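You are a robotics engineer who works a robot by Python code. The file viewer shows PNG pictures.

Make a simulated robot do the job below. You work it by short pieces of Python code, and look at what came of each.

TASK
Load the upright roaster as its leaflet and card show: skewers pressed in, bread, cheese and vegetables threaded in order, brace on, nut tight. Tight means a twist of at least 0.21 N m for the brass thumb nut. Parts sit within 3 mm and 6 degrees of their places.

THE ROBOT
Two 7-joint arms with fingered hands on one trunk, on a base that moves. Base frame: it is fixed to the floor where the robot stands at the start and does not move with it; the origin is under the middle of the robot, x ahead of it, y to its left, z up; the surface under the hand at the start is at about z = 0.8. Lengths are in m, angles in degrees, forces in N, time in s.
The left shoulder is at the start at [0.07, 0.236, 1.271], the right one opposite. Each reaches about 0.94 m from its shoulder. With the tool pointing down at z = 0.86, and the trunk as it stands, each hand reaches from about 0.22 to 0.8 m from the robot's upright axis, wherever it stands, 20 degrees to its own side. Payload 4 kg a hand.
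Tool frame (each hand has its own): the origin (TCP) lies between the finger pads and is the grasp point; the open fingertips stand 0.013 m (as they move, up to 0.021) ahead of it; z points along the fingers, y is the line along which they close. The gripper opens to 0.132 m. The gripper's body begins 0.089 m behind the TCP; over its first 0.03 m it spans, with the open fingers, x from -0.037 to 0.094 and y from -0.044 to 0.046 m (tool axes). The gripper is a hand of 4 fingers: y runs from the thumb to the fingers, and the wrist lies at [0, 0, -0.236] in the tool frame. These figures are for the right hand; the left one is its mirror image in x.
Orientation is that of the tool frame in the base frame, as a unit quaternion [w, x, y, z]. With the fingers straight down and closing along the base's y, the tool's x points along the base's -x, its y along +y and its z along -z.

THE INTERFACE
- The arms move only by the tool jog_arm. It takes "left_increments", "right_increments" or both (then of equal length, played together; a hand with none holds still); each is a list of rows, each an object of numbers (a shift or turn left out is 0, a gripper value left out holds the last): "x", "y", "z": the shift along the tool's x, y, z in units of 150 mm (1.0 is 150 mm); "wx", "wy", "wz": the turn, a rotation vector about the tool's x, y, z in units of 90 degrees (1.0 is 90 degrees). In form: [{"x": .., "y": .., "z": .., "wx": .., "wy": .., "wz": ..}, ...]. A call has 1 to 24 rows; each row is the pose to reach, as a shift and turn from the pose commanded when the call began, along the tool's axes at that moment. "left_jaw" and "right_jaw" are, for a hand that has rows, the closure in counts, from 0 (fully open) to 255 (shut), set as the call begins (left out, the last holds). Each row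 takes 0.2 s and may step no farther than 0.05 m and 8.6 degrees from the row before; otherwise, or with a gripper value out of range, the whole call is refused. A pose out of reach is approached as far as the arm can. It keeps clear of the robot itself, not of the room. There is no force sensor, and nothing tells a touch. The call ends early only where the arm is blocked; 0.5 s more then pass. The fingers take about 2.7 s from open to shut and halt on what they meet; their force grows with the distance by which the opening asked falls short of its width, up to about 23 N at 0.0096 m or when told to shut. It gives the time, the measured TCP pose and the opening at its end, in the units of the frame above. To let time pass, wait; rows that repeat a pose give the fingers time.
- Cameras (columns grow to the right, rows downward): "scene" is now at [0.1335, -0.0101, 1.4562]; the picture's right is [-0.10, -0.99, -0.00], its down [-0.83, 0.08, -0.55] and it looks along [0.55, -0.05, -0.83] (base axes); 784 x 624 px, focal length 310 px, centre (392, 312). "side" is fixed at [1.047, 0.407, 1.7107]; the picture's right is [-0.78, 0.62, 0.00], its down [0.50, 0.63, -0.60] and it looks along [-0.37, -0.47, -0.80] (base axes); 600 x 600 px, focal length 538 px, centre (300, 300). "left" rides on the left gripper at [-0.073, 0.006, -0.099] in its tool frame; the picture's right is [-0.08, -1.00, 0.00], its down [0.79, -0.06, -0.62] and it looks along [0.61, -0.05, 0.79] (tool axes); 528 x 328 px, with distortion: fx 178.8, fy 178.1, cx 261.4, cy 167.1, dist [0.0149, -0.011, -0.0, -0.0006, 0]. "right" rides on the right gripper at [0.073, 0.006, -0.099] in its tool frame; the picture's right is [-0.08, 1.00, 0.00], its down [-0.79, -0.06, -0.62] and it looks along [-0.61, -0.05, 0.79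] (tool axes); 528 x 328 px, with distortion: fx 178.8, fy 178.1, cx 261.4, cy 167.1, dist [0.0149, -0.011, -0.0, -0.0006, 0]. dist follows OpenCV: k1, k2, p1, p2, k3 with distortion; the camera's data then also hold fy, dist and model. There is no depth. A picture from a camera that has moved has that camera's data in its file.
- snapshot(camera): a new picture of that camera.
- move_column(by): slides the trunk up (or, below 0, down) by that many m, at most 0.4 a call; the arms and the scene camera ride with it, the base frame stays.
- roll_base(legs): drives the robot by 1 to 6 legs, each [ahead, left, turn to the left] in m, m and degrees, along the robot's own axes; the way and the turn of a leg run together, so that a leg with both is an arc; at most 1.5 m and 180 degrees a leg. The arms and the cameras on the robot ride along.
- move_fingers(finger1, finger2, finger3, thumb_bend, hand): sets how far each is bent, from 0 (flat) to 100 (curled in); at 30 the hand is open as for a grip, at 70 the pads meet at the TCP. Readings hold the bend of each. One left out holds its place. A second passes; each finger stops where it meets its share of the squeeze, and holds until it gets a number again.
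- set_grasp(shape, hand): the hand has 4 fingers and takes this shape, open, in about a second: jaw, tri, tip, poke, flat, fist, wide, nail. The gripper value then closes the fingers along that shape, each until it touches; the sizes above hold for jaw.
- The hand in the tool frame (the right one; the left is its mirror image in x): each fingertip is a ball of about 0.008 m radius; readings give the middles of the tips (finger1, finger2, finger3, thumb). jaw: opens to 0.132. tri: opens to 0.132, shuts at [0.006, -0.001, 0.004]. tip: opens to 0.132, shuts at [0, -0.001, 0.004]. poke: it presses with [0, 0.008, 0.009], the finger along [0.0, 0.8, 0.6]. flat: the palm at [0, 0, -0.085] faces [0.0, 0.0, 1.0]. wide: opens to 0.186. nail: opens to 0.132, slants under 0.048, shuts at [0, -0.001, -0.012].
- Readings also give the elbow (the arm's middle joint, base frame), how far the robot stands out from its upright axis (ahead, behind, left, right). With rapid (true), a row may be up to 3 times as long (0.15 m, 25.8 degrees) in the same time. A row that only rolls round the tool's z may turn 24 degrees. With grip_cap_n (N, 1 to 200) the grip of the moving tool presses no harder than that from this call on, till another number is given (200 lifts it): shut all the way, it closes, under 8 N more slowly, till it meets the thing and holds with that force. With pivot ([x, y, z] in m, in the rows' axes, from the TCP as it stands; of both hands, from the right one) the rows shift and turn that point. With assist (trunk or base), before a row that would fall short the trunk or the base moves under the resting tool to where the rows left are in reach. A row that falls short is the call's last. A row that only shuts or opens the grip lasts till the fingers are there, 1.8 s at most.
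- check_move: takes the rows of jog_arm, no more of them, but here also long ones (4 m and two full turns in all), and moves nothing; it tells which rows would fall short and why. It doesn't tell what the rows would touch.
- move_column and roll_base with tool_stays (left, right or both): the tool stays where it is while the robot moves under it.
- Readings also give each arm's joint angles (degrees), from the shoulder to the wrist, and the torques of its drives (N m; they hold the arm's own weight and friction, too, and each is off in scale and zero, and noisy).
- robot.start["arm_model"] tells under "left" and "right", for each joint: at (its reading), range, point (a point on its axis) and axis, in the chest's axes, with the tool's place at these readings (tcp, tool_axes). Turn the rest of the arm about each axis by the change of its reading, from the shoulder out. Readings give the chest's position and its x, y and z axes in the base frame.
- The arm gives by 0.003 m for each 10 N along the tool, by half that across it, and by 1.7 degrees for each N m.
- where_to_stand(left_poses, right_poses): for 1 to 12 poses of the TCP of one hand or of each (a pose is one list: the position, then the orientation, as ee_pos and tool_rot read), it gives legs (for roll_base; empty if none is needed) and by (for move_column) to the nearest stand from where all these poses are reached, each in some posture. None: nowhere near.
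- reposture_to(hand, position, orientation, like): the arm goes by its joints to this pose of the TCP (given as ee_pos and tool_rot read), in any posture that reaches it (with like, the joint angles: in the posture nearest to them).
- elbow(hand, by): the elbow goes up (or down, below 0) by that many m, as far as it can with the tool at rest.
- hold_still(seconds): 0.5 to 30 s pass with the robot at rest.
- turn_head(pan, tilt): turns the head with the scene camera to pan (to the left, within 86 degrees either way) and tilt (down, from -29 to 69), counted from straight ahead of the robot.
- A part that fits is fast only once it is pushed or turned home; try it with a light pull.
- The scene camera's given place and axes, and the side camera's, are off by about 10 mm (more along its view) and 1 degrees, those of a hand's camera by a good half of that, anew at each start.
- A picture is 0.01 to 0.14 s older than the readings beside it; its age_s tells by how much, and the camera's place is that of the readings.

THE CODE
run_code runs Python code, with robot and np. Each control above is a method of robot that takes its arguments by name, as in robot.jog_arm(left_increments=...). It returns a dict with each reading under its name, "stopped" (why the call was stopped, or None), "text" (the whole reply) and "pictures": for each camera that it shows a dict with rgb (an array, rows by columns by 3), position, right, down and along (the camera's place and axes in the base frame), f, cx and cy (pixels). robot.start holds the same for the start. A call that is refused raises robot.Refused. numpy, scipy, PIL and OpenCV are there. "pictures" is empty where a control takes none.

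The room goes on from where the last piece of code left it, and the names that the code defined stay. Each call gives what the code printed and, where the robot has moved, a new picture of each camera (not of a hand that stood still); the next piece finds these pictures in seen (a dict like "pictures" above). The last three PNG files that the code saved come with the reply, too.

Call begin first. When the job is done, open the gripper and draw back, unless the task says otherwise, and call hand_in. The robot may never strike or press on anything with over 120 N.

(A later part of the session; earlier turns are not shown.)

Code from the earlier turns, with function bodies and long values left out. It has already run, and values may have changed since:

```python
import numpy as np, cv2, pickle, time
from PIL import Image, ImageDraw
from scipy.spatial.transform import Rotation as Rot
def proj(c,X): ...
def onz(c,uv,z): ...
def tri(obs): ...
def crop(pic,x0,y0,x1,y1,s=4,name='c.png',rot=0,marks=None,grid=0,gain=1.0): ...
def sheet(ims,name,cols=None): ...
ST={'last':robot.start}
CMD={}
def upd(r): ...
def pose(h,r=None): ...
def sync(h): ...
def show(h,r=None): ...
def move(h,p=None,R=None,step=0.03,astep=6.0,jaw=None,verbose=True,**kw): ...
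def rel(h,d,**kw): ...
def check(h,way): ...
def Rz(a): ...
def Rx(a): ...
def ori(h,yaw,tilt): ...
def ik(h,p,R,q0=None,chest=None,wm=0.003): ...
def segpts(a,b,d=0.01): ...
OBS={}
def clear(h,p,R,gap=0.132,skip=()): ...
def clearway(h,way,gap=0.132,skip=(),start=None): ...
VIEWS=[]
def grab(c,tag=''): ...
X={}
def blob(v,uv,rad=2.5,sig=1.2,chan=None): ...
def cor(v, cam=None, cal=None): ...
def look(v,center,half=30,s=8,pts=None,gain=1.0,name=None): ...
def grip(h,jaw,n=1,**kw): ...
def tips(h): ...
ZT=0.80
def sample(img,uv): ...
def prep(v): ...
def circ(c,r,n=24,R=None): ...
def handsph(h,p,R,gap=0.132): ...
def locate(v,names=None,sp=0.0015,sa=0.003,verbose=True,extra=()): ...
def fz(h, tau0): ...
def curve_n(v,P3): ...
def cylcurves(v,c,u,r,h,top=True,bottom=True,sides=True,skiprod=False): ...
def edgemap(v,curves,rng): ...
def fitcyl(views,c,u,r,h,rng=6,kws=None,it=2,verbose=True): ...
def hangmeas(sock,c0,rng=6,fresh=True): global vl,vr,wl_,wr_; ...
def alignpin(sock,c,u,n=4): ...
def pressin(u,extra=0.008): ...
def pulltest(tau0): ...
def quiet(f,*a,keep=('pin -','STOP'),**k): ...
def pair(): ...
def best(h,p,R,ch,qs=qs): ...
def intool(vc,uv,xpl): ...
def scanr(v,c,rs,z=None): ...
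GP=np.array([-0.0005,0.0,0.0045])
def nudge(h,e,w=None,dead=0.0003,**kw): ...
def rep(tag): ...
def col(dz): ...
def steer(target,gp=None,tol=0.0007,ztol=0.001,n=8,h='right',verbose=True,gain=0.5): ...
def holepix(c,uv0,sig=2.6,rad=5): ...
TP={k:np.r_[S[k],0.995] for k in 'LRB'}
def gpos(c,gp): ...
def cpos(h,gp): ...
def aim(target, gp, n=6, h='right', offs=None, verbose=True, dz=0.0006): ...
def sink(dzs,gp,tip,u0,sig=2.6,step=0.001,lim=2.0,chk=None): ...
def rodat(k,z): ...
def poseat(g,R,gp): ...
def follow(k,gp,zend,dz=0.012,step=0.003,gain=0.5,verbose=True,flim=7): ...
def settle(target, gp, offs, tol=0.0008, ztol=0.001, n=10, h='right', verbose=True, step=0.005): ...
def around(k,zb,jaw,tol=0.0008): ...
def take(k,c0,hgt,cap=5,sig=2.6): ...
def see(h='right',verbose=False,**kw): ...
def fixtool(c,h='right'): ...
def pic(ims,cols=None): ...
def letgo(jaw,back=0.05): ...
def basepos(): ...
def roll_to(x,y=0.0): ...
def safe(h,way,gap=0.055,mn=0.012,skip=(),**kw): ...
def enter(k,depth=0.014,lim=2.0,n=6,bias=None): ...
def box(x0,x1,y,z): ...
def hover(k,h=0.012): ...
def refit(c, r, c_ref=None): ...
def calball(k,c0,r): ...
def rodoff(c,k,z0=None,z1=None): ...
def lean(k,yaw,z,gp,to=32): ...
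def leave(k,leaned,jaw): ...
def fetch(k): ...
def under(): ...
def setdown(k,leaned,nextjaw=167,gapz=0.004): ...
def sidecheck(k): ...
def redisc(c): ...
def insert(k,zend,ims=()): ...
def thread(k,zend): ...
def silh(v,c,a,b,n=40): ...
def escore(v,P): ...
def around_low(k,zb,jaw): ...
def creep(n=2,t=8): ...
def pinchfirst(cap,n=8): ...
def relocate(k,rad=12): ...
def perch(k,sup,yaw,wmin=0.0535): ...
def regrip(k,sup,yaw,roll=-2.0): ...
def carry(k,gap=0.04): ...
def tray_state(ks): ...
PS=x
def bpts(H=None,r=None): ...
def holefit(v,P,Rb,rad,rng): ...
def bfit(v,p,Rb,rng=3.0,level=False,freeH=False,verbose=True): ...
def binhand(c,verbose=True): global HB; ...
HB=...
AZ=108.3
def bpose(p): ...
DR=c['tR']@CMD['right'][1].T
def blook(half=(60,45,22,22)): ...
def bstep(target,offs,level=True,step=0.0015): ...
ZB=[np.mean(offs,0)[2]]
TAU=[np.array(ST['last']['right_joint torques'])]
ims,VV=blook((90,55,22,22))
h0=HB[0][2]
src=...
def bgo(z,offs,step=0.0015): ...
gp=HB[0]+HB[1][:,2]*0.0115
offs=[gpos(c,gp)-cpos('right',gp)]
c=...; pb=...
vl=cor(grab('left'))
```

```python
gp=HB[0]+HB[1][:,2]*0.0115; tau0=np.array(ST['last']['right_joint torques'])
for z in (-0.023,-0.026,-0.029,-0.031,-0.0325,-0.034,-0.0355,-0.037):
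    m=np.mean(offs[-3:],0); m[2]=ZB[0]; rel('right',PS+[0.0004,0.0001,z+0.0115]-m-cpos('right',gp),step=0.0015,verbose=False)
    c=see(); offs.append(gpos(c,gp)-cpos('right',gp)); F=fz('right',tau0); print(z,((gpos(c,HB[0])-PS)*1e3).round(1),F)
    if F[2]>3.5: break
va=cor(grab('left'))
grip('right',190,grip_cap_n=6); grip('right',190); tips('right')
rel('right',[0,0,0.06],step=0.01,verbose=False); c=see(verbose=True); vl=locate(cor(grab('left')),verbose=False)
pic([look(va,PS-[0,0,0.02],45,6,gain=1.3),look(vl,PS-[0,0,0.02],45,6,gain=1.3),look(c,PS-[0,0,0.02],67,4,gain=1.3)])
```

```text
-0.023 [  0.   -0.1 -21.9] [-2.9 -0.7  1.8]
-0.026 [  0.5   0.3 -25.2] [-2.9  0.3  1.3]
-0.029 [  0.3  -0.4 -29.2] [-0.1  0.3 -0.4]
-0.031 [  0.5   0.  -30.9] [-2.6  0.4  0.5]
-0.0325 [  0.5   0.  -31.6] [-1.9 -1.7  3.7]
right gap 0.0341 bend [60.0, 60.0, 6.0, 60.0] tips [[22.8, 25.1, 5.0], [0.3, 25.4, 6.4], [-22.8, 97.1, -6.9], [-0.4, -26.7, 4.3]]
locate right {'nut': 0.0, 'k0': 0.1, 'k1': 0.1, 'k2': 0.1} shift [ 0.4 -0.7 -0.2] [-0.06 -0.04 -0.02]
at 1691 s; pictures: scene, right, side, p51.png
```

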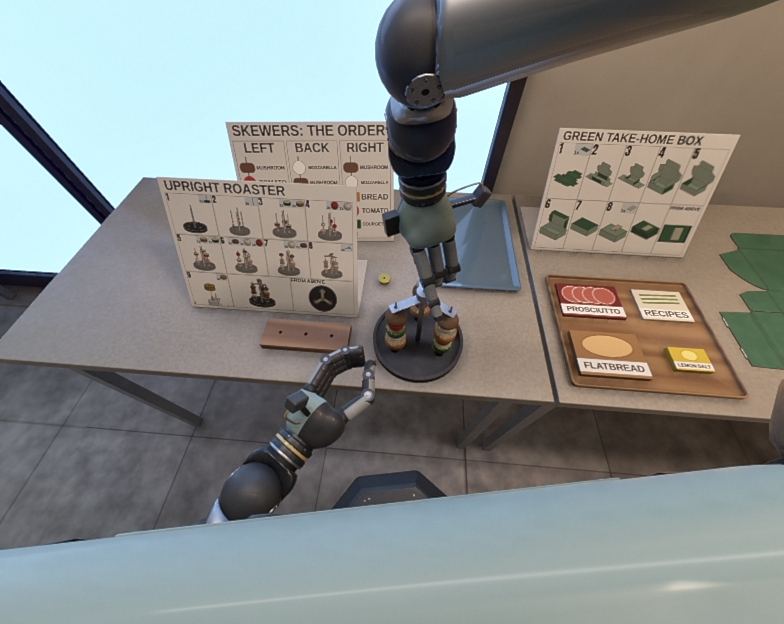

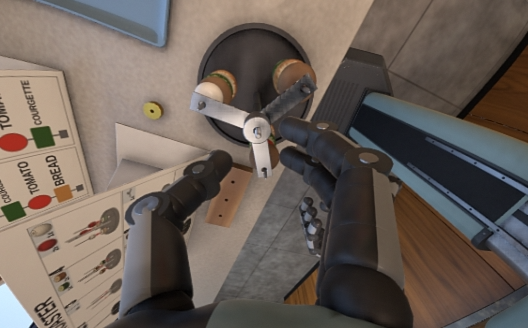

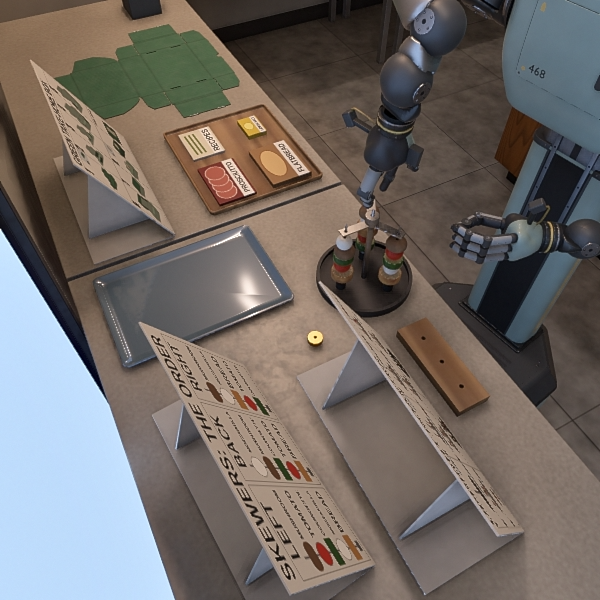

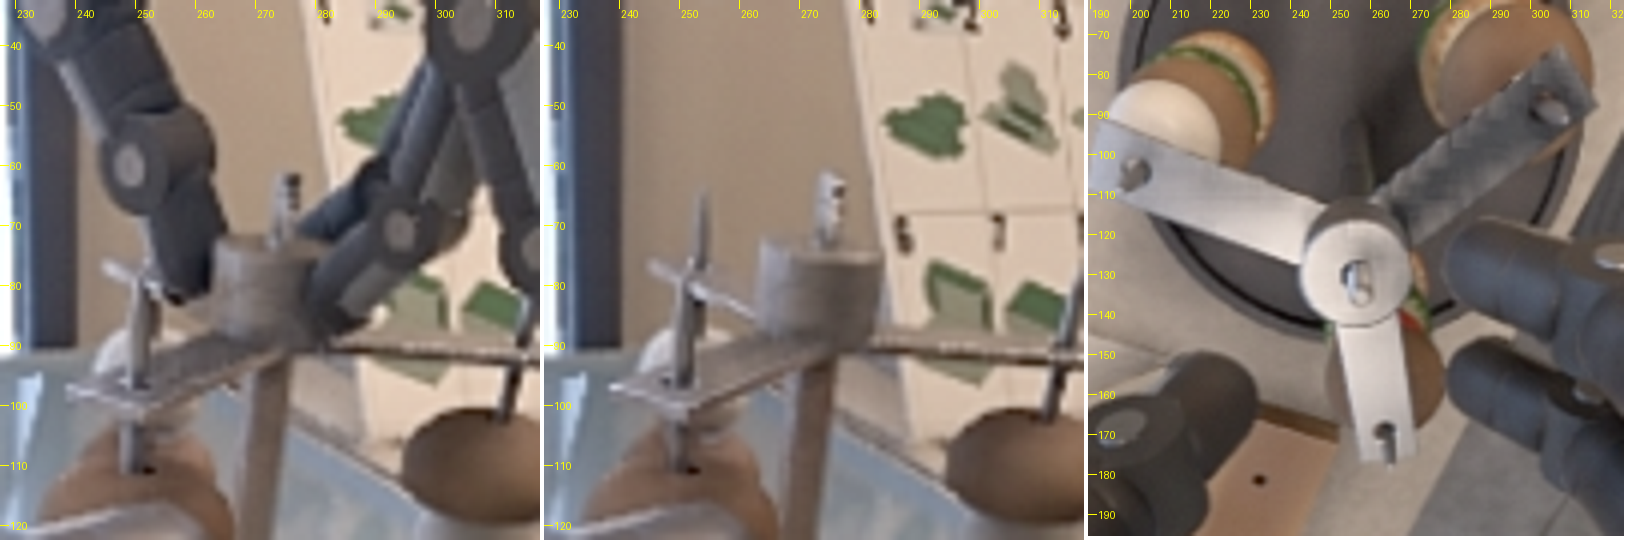

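```python
import inspect
s=open('lib10.py').read(); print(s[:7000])
vs=grab('scene'); vd=grab('side'); vl=grab('left'); vr=grab('right')
crop(vs,0,0,784,624,s=1.6,name='a.png'); crop(vd,0,0,600,600,s=1.8,name='b.png')
sheet([crop(vl,0,0,528,328,s=2,name=None),crop(vr,0,0,528,328,s=2,name=None)],'c.png',cols=1)
```

```text
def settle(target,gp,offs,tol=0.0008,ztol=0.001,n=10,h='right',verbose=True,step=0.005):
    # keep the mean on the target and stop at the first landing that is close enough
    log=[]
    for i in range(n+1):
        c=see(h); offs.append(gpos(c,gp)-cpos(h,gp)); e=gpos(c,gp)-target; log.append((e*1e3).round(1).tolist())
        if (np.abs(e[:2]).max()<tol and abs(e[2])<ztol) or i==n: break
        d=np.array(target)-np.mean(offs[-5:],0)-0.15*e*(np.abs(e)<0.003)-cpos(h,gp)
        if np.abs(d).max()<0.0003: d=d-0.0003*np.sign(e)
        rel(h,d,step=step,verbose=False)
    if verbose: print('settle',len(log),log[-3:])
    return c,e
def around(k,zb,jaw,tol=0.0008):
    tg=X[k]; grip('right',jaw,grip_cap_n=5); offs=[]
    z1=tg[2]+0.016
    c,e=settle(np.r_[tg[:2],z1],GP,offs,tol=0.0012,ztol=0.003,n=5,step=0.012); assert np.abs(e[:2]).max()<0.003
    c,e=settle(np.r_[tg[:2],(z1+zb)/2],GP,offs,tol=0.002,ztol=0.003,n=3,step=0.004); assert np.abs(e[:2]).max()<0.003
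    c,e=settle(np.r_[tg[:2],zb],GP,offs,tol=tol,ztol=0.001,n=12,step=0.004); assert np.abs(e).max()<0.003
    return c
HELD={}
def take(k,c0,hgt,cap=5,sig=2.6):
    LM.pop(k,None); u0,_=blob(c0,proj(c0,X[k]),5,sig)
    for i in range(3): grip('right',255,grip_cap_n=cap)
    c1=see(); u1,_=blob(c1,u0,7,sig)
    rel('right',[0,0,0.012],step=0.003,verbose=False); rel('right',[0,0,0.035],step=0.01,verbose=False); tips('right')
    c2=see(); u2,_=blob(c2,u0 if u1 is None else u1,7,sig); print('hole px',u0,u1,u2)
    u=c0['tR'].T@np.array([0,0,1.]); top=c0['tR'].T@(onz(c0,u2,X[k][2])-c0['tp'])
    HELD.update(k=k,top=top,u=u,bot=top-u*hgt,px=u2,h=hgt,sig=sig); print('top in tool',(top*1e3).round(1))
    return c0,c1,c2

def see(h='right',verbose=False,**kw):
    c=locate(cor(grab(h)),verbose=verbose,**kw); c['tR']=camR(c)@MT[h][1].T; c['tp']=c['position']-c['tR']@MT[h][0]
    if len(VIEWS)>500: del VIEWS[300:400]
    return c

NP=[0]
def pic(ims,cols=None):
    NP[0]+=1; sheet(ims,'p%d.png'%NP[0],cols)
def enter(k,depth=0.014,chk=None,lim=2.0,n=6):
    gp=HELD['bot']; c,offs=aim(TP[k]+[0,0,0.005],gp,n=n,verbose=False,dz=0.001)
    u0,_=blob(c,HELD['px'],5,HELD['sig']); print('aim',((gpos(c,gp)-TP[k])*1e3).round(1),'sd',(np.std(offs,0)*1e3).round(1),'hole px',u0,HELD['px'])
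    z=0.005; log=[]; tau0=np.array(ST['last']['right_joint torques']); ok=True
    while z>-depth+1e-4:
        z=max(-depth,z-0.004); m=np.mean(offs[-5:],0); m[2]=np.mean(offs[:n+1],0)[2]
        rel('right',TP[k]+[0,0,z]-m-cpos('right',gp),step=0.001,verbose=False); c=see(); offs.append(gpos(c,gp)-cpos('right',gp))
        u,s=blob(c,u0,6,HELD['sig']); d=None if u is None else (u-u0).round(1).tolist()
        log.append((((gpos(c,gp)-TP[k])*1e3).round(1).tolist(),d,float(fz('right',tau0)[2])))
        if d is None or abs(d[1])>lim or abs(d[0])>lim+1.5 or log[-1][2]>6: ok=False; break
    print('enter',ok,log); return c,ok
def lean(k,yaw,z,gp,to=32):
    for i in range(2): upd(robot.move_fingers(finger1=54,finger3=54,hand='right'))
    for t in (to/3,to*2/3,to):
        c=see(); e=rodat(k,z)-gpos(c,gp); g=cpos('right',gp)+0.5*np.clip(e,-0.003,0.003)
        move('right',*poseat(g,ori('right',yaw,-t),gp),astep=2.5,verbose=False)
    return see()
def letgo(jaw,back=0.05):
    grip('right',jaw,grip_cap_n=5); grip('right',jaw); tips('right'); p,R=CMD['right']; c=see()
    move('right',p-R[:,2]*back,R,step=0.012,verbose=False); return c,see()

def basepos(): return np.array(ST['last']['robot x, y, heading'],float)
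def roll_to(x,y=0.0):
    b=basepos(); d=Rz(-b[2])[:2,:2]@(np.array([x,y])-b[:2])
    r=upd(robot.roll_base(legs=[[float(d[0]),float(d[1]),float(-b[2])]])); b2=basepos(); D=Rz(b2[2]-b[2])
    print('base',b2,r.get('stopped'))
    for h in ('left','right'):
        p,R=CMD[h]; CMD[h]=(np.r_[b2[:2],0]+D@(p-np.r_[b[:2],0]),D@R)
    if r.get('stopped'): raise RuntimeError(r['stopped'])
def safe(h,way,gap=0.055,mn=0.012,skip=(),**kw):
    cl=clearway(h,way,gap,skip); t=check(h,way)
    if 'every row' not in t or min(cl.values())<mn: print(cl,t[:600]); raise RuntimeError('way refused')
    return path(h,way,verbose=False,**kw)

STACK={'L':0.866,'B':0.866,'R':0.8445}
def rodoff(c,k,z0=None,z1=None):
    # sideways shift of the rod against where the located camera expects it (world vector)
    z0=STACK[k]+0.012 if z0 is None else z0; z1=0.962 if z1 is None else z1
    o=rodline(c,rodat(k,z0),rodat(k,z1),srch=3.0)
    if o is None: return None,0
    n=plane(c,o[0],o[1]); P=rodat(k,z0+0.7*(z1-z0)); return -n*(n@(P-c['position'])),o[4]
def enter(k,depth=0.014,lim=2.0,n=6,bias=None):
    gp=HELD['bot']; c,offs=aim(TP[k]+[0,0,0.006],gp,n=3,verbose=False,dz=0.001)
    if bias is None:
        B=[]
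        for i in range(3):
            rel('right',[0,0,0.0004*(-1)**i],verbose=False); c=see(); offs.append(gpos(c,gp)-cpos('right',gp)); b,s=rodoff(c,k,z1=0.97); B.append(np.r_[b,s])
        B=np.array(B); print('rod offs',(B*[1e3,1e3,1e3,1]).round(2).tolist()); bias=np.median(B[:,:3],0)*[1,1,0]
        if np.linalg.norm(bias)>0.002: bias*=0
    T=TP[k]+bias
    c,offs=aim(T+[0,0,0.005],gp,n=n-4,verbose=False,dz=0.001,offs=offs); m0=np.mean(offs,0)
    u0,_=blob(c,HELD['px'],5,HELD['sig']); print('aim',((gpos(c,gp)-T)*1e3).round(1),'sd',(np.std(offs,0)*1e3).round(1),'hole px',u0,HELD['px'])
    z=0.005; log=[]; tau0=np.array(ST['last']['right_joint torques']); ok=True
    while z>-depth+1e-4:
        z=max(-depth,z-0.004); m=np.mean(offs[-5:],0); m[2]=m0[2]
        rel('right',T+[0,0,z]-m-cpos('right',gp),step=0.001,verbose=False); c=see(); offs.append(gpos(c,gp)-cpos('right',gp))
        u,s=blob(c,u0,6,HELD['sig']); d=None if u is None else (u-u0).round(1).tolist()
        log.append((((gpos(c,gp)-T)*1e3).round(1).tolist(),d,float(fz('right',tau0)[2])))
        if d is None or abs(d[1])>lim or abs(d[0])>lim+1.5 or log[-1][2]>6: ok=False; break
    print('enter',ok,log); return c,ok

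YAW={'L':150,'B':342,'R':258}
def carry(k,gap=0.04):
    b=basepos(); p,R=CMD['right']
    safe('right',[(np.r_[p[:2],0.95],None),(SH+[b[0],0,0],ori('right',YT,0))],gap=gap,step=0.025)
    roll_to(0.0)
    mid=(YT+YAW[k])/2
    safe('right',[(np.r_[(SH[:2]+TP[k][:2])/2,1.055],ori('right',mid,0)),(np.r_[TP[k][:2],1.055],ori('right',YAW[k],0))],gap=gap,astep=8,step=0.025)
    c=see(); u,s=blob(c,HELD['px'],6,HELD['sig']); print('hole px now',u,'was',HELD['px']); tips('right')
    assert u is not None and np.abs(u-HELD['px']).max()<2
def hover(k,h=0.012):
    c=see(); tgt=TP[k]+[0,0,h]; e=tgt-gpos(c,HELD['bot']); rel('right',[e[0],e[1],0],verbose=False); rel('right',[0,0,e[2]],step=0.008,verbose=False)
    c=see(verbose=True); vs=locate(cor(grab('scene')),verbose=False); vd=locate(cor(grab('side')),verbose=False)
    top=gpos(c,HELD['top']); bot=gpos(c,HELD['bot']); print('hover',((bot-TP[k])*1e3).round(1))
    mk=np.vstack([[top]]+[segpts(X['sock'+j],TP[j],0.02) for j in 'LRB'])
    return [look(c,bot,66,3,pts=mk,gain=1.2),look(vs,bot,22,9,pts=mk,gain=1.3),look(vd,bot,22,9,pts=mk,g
at 1691 s; pictures: a.png, b.png, c.png
```

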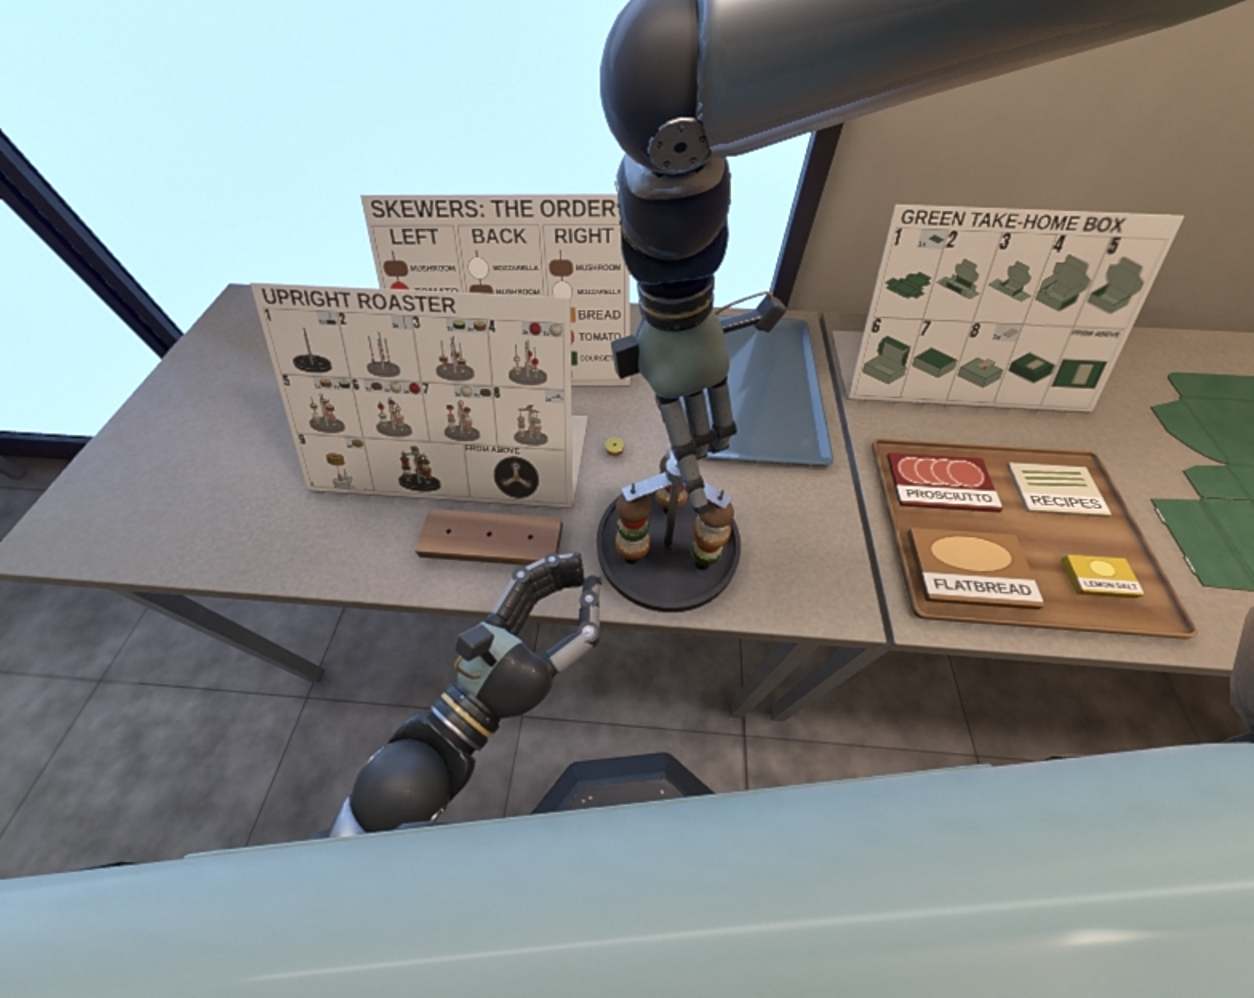

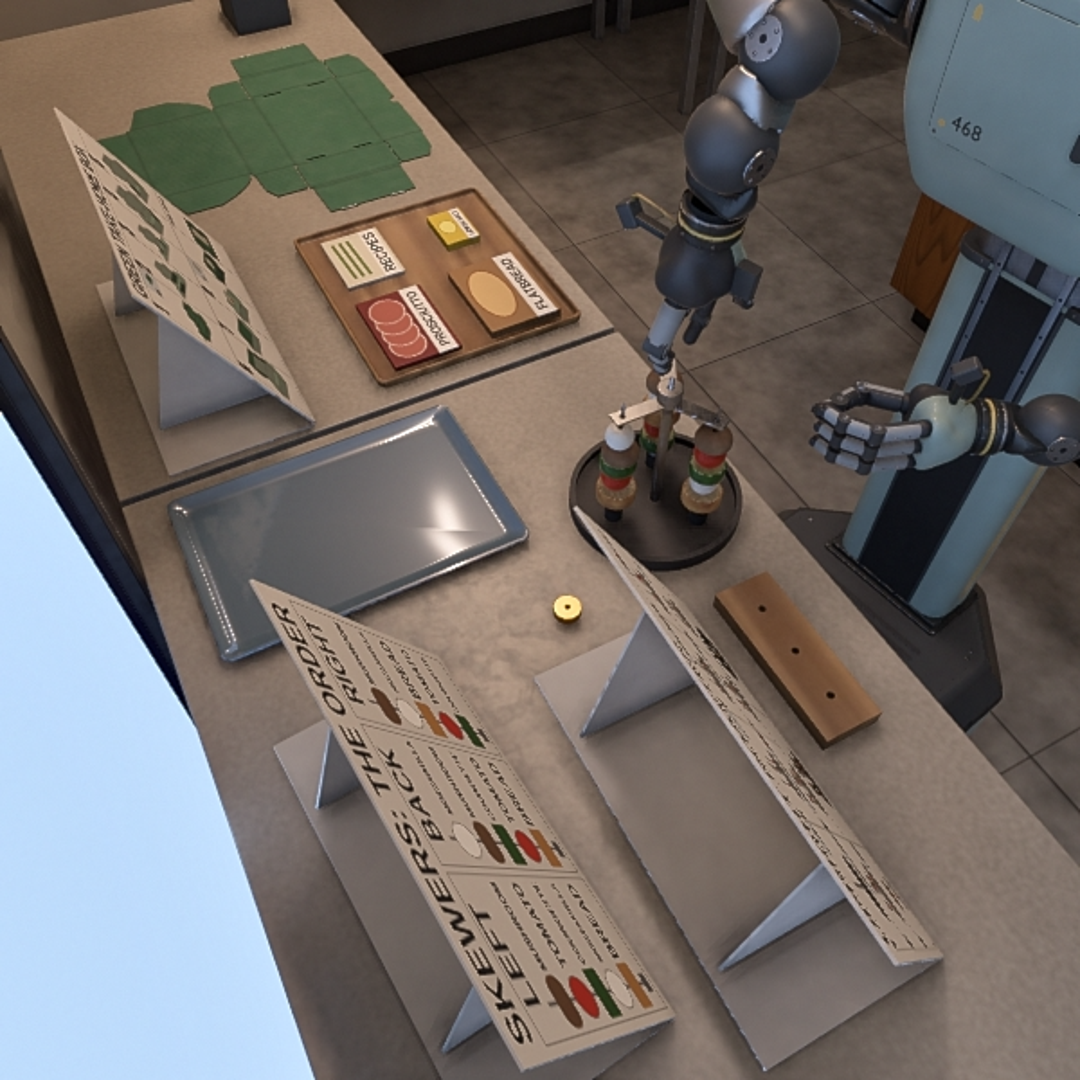

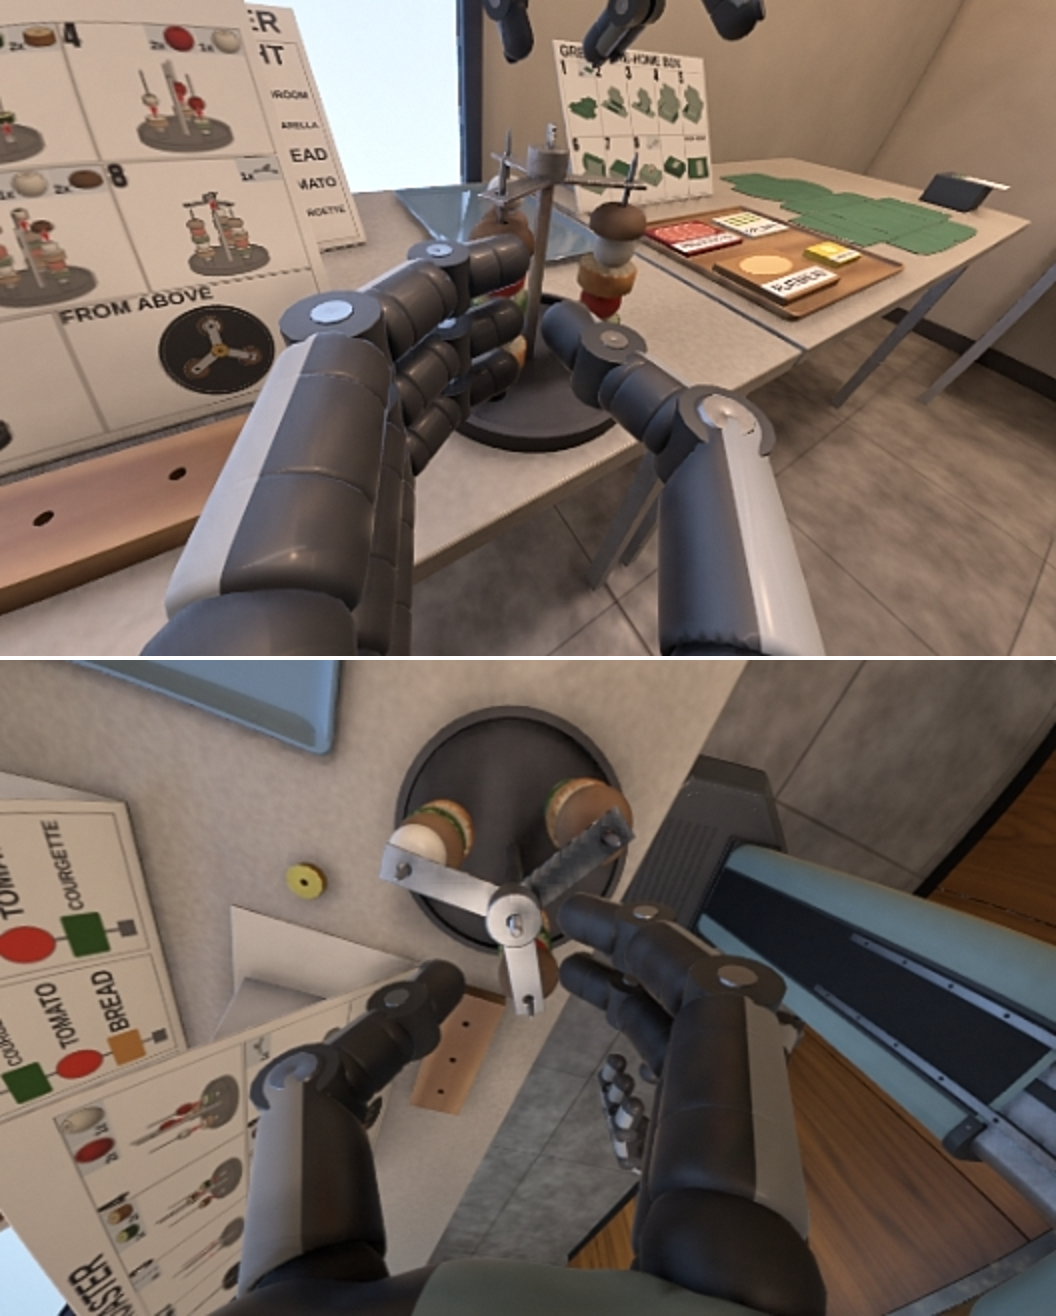

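```python
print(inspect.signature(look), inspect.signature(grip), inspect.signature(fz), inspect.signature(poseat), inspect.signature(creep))
ims=[]
sc_list=[]
for i,v in enumerate(VIEWS):
    try:
        c=cor(v); d=X['nut']-c['position']; dep=d@c['along']
        if dep<0.03: continue
        u=proj(c,X['nut']); H,W=v['rgb'].shape[:2]
        if 15<u[0]<W-15 and 15<u[1]<H-15:
            px=v['rgb'][int(u[1])-3:int(u[1])+4,int(u[0])-3:int(u[0])+4].reshape(-1,3).mean(0)
            if px[0]>px[2]*1.4 and px[1]>px[2]*1.3: sc_list.append((c['f']/dep,i,v['cam'],round(float(np.degrees(np.arcsin(-d[2]/np.linalg.norm(d))))))) 
    except Exception as e: pass
sc_list.sort(reverse=True); print(sc_list[:10]); lo=sorted(sc_list,key=lambda x:x[3]); print(lo[:10])
for s_,i,cam,el in sc_list[:4]+lo[:4]:
    c=cor(VIEWS[i]); u=proj(c,X['nut']); w=int(0.035*s_)
    ims.append(crop(c,u[0]-w,u[1]-w,u[0]+w,u[1]+w,s=300/(2*w),name=None))
pic(ims,4)
crop(vs,160,175,370,320,s=6,name='a.png')
```

```text
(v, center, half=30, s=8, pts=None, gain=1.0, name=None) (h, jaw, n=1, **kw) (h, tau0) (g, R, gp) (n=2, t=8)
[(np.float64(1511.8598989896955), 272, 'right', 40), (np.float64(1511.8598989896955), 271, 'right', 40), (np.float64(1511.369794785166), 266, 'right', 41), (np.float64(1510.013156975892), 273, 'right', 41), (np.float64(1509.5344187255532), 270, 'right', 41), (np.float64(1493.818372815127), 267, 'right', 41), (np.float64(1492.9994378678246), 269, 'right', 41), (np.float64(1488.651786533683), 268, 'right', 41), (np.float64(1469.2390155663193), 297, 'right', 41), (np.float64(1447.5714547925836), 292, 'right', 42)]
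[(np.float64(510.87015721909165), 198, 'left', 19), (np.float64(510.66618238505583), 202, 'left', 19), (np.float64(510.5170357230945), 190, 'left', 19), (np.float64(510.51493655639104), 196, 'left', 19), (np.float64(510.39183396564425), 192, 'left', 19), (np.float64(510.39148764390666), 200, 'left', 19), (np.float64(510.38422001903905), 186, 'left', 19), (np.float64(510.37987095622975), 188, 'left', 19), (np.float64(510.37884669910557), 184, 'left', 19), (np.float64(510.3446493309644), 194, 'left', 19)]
at 1691 s; pictures: p52.png, a.png
```

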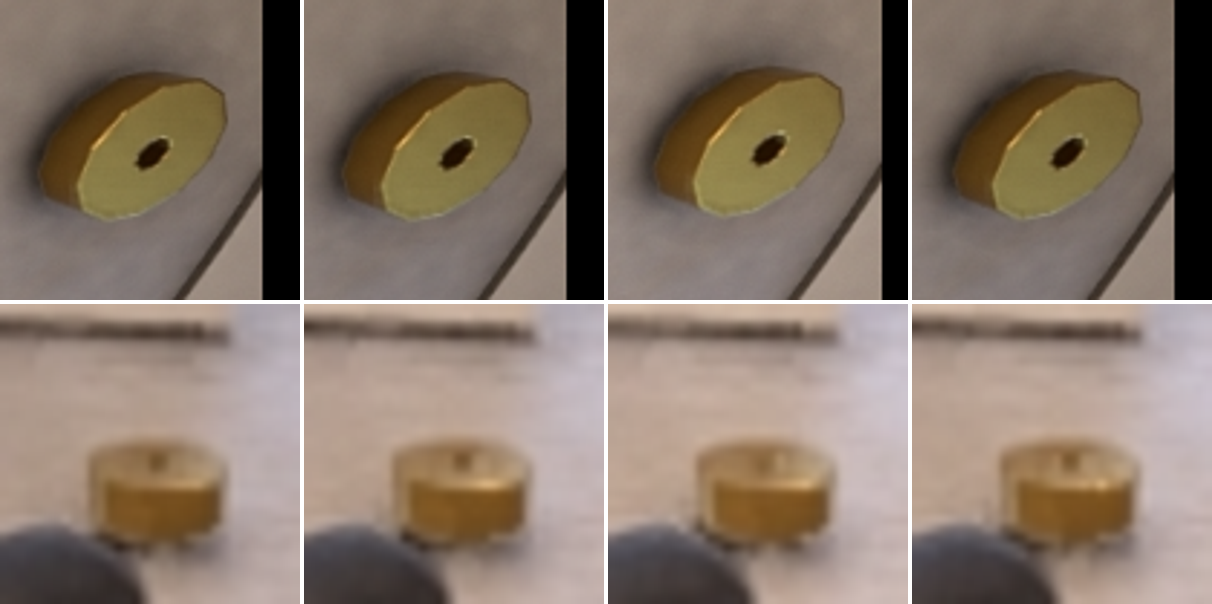

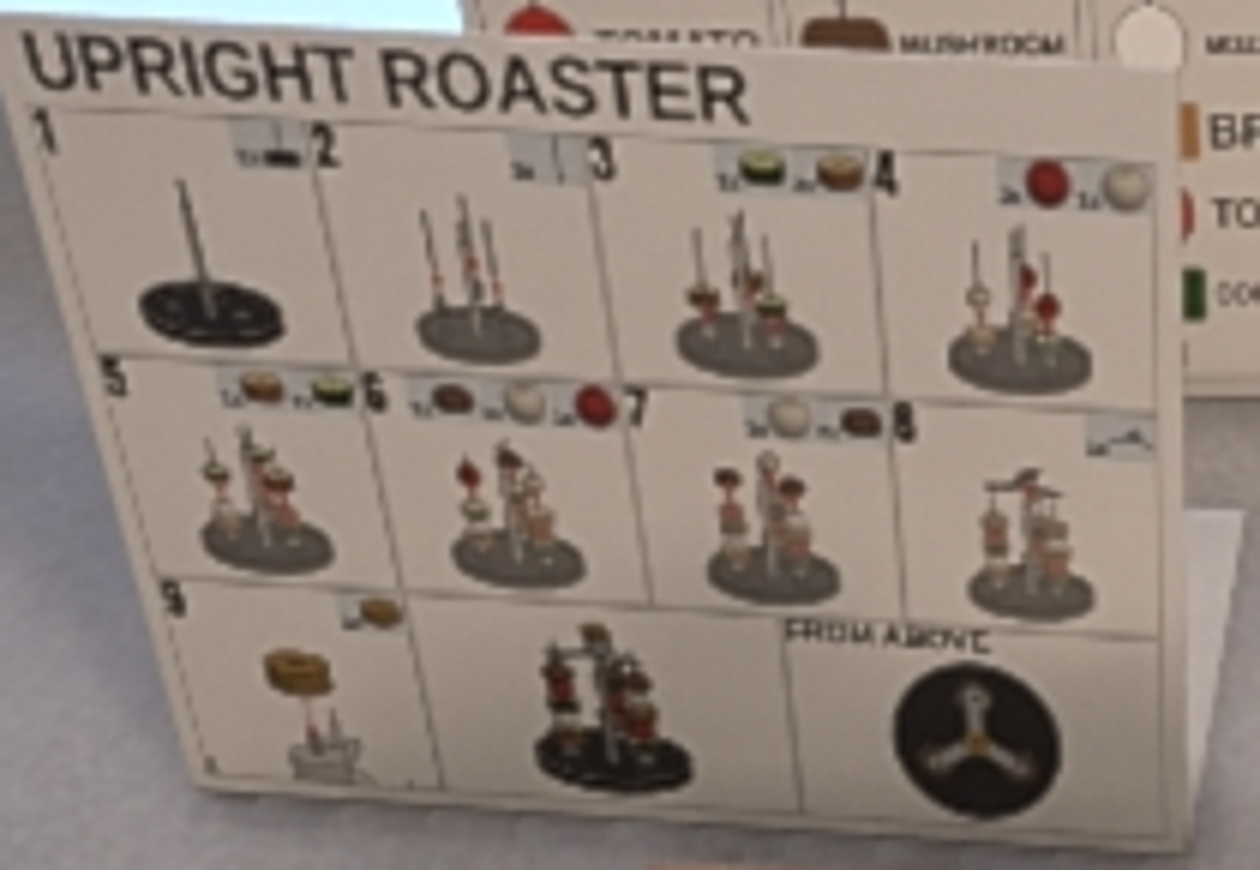

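```python
def nutcurves(v,c,r,h,ph,R=np.eye(3),N=12,hole=0.003):
    a=np.radians(ph+np.arange(N+1)*360/N); V=np.c_[np.cos(a),np.sin(a),0*a]*r; out=[]
    d=R.T@(v['position']-c)
    for i in range(N):
        seg=V[i]+(V[i+1]-V[i])*np.linspace(.15,.85,4)[:,None]; out.append(c+seg@R.T)
        n=(V[i]+V[i+1]); n/=np.linalg.norm(n)
        if n@(d-V[i])>0.01: out.append(c+(seg-[0,0,h])@R.T)
    if hole: out.append(circ(c,hole,16,R))
    return out
def nutscore(v,curves):
    U=np.vstack([curve_n(v,P)[0] for P in curves]); N=np.vstack([curve_n(v,P)[1] for P in curves]); img=prep(v)
    return np.sqrt(np.minimum(np.linalg.norm(sample(img,U+0.5*N)-sample(img,U-0.5*N),axis=-1),0.6)).mean(),U
from scipy.optimize import minimize
ims=[]
for i in (272,266,297,292):
    c=cor(VIEWS[i]); c=locate(c,verbose=False); u,_=blob(c,proj(c,X['nut']),6,2.6); top=onz(c,u,X['nut'][2])
    bestr=None
    for ph in (0,7.5,15,22.5):
      for h0 in (0.011,0.013,0.015):
        f=lambda x:-nutscore(c,nutcurves(c,top+np.r_[x[:2],0]*1e-3,x[2]*1e-3,x[3]*1e-3,x[4]*5))[0]
        x0=np.array([0,0,15,h0*1e3,ph/5]); s=minimize(f,x0,method='Nelder-Mead',options=dict(initial_simplex=np.vstack([x0,x0+np.eye(5)*0.6]),xatol=0.02,fatol=1e-4))
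        if bestr is None or s.fun<bestr.fun: bestr=s
    x=bestr.x; print(i,top,x[:4].round(2),'phase',(x[4]*5)%30,bestr.fun)
    U=nutscore(c,nutcurves(c,top+np.r_[x[:2],0]*1e-3,x[2]*1e-3,x[3]*1e-3,x[4]*5))[1]
    ims.append(crop(c,u[0]-40,u[1]-40,u[0]+40,u[1]+40,s=6,name=None,marks=U))
pic(ims,2); print(X['nut'],ZT)
print({k:(len(v[0]),v[1]) for k,v in OBS.items()}); print(OBS['leaf'][0].min(0),OBS['leaf'][0].max(0))
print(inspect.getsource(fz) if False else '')
```

```text
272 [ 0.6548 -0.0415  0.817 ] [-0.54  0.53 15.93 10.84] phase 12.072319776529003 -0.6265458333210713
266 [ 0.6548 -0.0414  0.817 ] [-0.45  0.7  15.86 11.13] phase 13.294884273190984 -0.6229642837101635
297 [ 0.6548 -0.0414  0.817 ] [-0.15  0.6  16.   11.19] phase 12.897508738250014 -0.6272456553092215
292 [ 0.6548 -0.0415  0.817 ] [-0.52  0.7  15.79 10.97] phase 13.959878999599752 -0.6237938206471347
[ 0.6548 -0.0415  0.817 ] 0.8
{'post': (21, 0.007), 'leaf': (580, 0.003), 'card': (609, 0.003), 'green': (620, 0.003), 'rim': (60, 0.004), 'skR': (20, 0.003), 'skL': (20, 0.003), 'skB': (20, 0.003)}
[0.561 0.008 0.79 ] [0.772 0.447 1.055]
at 1691 s; pictures: p53.png
```

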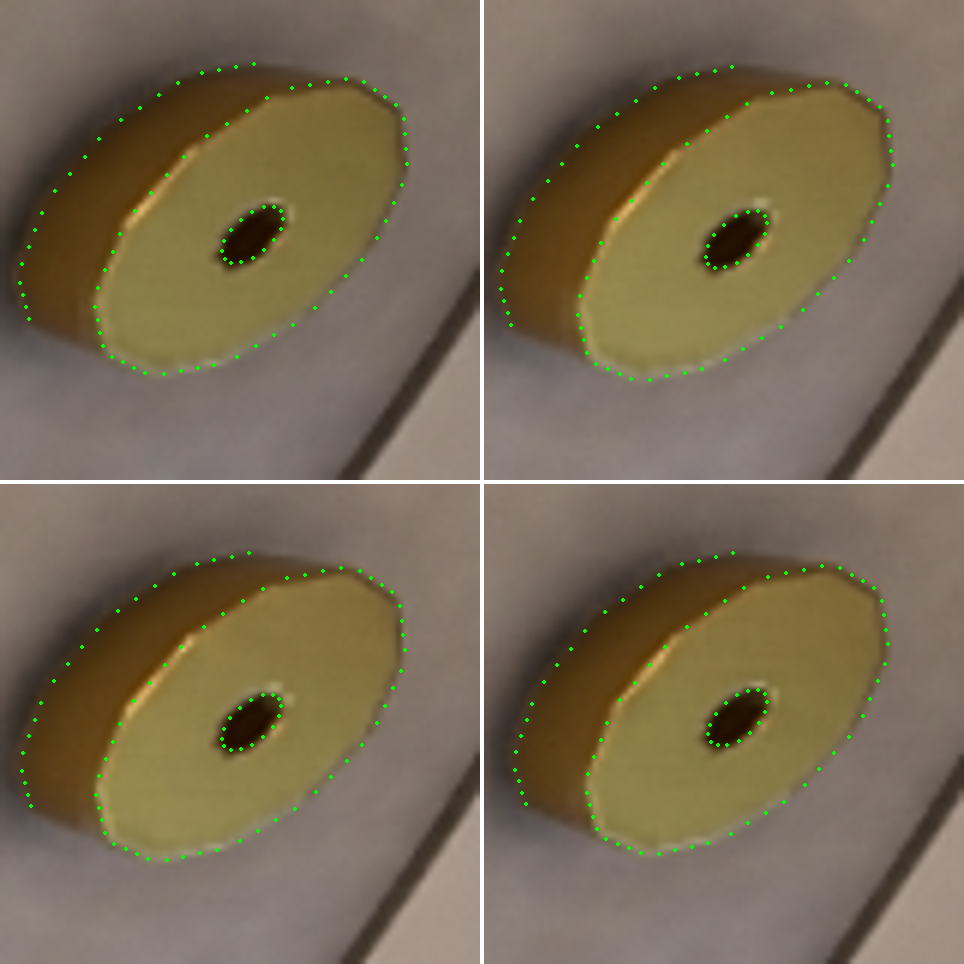

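```python
cs=locate(cor(vs)); cd=locate(cor(vd)); p,R=pose('right')
print('corner',tri([(cs,(356.6,186.6)),(cd,(320.3,282.2))]))
print('bottom',tri([(cs,(357.5,316)),(cd,(408,372))]) if False else onz(cs,(357.5,316),0.806))
print('plate',onz(cs,(367.5,260.5),0.807),onz(cd,(297,376.5),0.807),onz(cd,(347,352),0.807))
b,_r=tri([(cs,(390.6,222)),(cd,(414,156.7))]); print('box in tool',R.T@(b-p),_r)
b,_r=tri([(cs,(421,133)),(cd,(408,80))]); print('ball in tool',R.T@(b-p),_r)
c_,r_=handsph('right',p,R,0.034)
def drawsph(v,c_,r_,box,s):
    im=crop(v,*box,s=s,name=None,gain=1.3); d=ImageDraw.Draw(im)
    for x,r in zip(c_,r_):
        u=proj(v,x); rp=r*v['f']/((x-v['position'])@v['along'])*s; X_=(u[0]-box[0]+.5)*s; Y_=(u[1]-box[1]+.5)*s
        if r>0.013: d.ellipse([X_-rp,Y_-rp,X_+rp,Y_+rp],outline=(0,255,0))
    return im
pic([drawsph(cs,c_,r_,(340,0,540,330),3),drawsph(cd,c_,r_,(320,0,490,250),4)])
NT=np.array([0.6544,-0.0409,0.817])
for yaw in (118,148,178,208,238,268,298,328,358):
    for rl,tl in ((-2,0),(-3,0),(-3,-2),(-3,2)):
        R_=ori('right',yaw,tl)@Rx(rl); p_,_=poseat(np.r_[NT[:2],0.8145],R_,GP)
        cl=clear('right',p_,R_,0.043); 
        print(yaw,rl,tl,round(cl['leaf'],4),round(cl['card'],3),round(cl['skB'],3), ik('right',p_,R_)[:4] if (rl,tl)==(-2,0) else '')
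```

```text
locate scene {'nut': 0.2, 'k0': 0.1, 'k1': 0.1, 'k2': 0.1} shift [ 0.2 -0.1 -0.3] [-0.02 -0.01  0.04]
locate side {'nut': 0.0, 'k0': 0.1, 'k1': 0.2, 'k2': 0.2} shift [-0.1  0.   0.1] [0.01 0.01 0.02]
corner (array([0.6925, 0.0061, 1.0624]), [[-0.5, 0.3], [-0.5, -0.5]])
bottom [0.5495 0.0332 0.806 ]
plate [ 0.7287 -0.0029  0.807 ] [0.7347 0.0025 0.807 ] [0.6239 0.0204 0.807 ]
box in tool [-0.0468 -0.0018 -0.1177] [[-0.4, 0.3], [-0.3, -0.3]]
ball in tool [-0.001   0.0088 -0.2283] [[1.3, -1.3], [0.7, 1.0]]
118 -2 0 -0.0102 0.073 0.084 (array([  84.5,   -5.1, -116.5,   37.2,  -67.2,   16.3,  108.7]), np.float64(0.0), np.float64(0.0), np.float64(16.8))
118 -3 0 -0.0098 0.074 0.083 
118 -3 -2 -0.0118 0.074 0.083 
118 -3 2 -0.0127 0.073 0.083 
148 -2 0 0.0058 0.101 0.087 (array([  85.3,   -5.3, -119.7,   37.6,  -65.3,   20.1,   80.3]), np.float64(0.0), np.float64(0.0), np.float64(17.7))
148 -3 0 0.0076 0.102 0.085 
148 -3 -2 0.0053 0.103 0.082 
148 -3 2 0.0104 0.101 0.087 
178 -2 0 0.0053 0.149 0.068 (array([  85.8,   -6.5, -123.3,   36.2,  -64. ,   24.5,   51.2]), np.float64(0.0), np.float64(0.0), np.float64(16.5))
178 -3 0 0.009 0.149 0.066 
178 -3 -2 0.0129 0.15 0.064 
178 -3 2 0.0058 0.148 0.068 
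208 -2 0 0.0028 0.14 0.045 (array([  86.2,   -8.4, -128.2,   34.4,  -62.3,   29.8,   22.7]), np.float64(0.0), np.float64(0.0), np.float64(14.6))
208 -3 0 0.0052 0.14 0.045 
208 -3 -2 0.0118 0.14 0.041 
208 -3 2 -0.0011 0.139 0.049 
238 -2 0 -0.0089 0.125 0.061 (array([  86.6,  -10.4, -133.6,   33. ,  -60.2,   34.8,   -5. ]), np.float64(0.0), np.float64(0.0), np.float64(12.6))
238 -3 0 -0.0103 0.124 0.063 
238 -3 -2 -0.0102 0.125 0.06 
238 -3 2 -0.0097 0.124 0.065 
268 -2 0 -0.0053 0.12 0.081 (array([  86.9,  -12. , -137.7,   32.2,  -58.7,   38. ,  -32.9]), np.float64(0.0), np.float64(0.0), np.float64(9.3))
268 -3 0 -0.0068 0.119 0.082 
268 -3 -2 0.0009 0.119 0.081 
268 -3 2 -0.0144 0.119 0.083 
298 -2 0 -0.0087 0.128 0.041 (array([  86.9,  -12.8, -139.4,   32. ,  -58.4,   38.6,  -62. ]), np.float64(0.0), np.float64(0.0), np.float64(7.6))
298 -3 0 -0.0121 0.127 0.041 
298 -3 -2 -0.0071 0.126 0.041 
298 -3 2 -0.0165 0.127 0.041 
328 -2 0 -0.0102 0.126 0.044 (array([  87. ,  -12.8, -138.3,   32.5,  -59.3,   36.6,  -92.2]), np.float64(0.0), np.float64(0.0), np.float64(8.7))
328 -3 0 -0.0143 0.125 0.044 
328 -3 -2 -0.0136 0.121 0.045 
328 -3 2 -0.0137 0.13 0.043 
358 -2 0 -0.0092 0.118 0.089 (array([  87.5,  -11.7, -135.9,   34.7,  -59.9,   33.1, -122.1]), np.float64(0.0), np.float64(0.0), np.float64(11.1))
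358 -3 0 -0.0126 0.118 0.089 
358 -3 -2 -0.017 0.114 0.091 
358 -3 2 -0.0073 0.123 0.087
at 1691 s; pictures: p54.png
```

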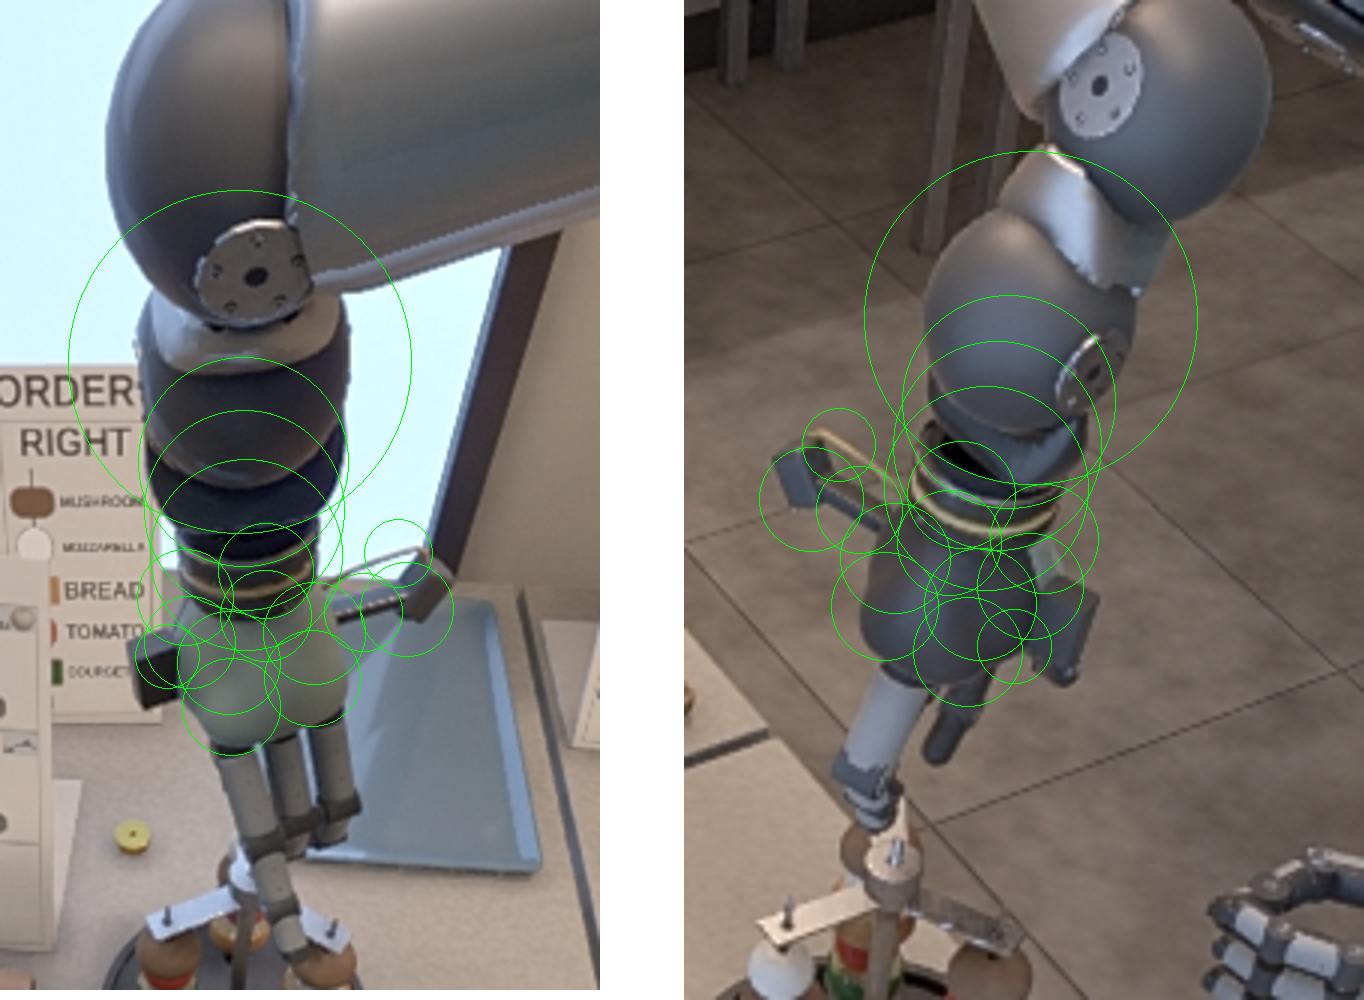

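```python
def handsph(h,p,R,gap=0.132):
    s=[]; m=1 if h=='right' else -1
    for x in (-0.02,0.02):
        for y in (-0.025,0.025):
            for z in (-0.105,-0.13): s.append((x,y,z,0.022))
    for z in (-0.16,-0.18,-0.2,-0.22): s.append((0,0,z,0.04))
    s+=[(0,0,-0.236,0.045),(0,0,-0.27,0.045),(m*0.078,0.006,-0.108,0.022),(m*0.055,0.006,-0.115,0.018),(m*0.07,0.006,-0.14,0.015),(-m*0.045,0,-0.11,0.019),(-m*0.045,0,-0.13,0.019)]
    g=gap/2+0.008
    for x,sg in ((0.023,1),(0,1),(-0.023,1),(0,-1)):
        mid=0.033+0.55*(g-0.008)
        for t in np.linspace(0,1,5):
            s.append((x,sg*(0.03+(mid-0.03)*t),-0.095+0.06*t,0.012))
            s.append((x,sg*(mid+(g-mid)*t),-0.035+0.04*t,0.012-0.003*t))
    s=np.array(s); return p+s[:,:3]@R.T, s[:,3]
OBS['leafedge']=(segpts((0.5495,0.0332,0.806),(0.6925,0.0061,1.0624),0.005),0.003)
OBS['brace']=(np.vstack([segpts(np.r_[PS[:2],0.972],np.r_[PS[:2]+(TP[k][:2]-PS[:2])*1.15,0.972]) for k in 'LRB']),0.011)
OBS['food']=(np.vstack([segpts(np.r_[TP[k][:2],0.84],np.r_[TP[k][:2],0.94]) for k in 'LRB']),0.026)
REF=dict(scene=cs,side=cd,left=vl,right=vr)
sync('right'); move('right',[0.475,-0.10,1.085],ori('right',289,0),step=0.015,verbose=False)
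upd(robot.set_grasp(shape='jaw',hand='right')); grip('right',168,grip_cap_n=5); grip('right',168); tips('right')
RN=ori('right',178,0)@Rx(-2.5)
way=[((0.56,-0.14,1.085),ori('right',235,0)),((0.645,-0.13,1.03),RN),((0.65,-0.11,0.90),RN)]
print(clearway('right',way,0.05)); safe('right',way,gap=0.05,mn=0.02,step=0.025,astep=8); show('right')
way=[(poseat(np.r_[NT[:2],0.87],RN,GP)[0],RN),(poseat(np.r_[NT[:2],0.8145],RN,GP)[0],RN)]
print(clearway('right',way,0.046)); print(check('right',way)[:300])
```

```text
right gap 0.0447 bend [56.0, 57.0, 57.0, 56.0] tips [[22.8, 30.2, 4.7], [0.0, 29.6, 4.4], [-23.0, 30.1, 5.2], [0.0, -32.6, 3.7]]
{'brace': 0.02, 'skB': 0.024, 'food': 0.035, 'post': 0.058}
right t 1701.2 p [ 0.6489 -0.1121  0.8987] err mm [-1.1 -2.1 -1.3] deg [-0.43  0.28  0.17] gap 0.0447 q [98.9, 9.3, -122.2, 61.0, -64.6, 23.5, 55.8] stop None
{'table': 0.004, 'leaf': 0.004, 'leafedge': 0.01, 'brace': 0.021}
every row is in reach
right fingertips at the last pose, as now bent (base frame): [[0.632, -0.011, 0.814], [0.654, -0.012, 0.814], [0.677, -0.013, 0.814], [0.652, -0.074, 0.813]]
at 1701 s; pictures: scene, right, side
```

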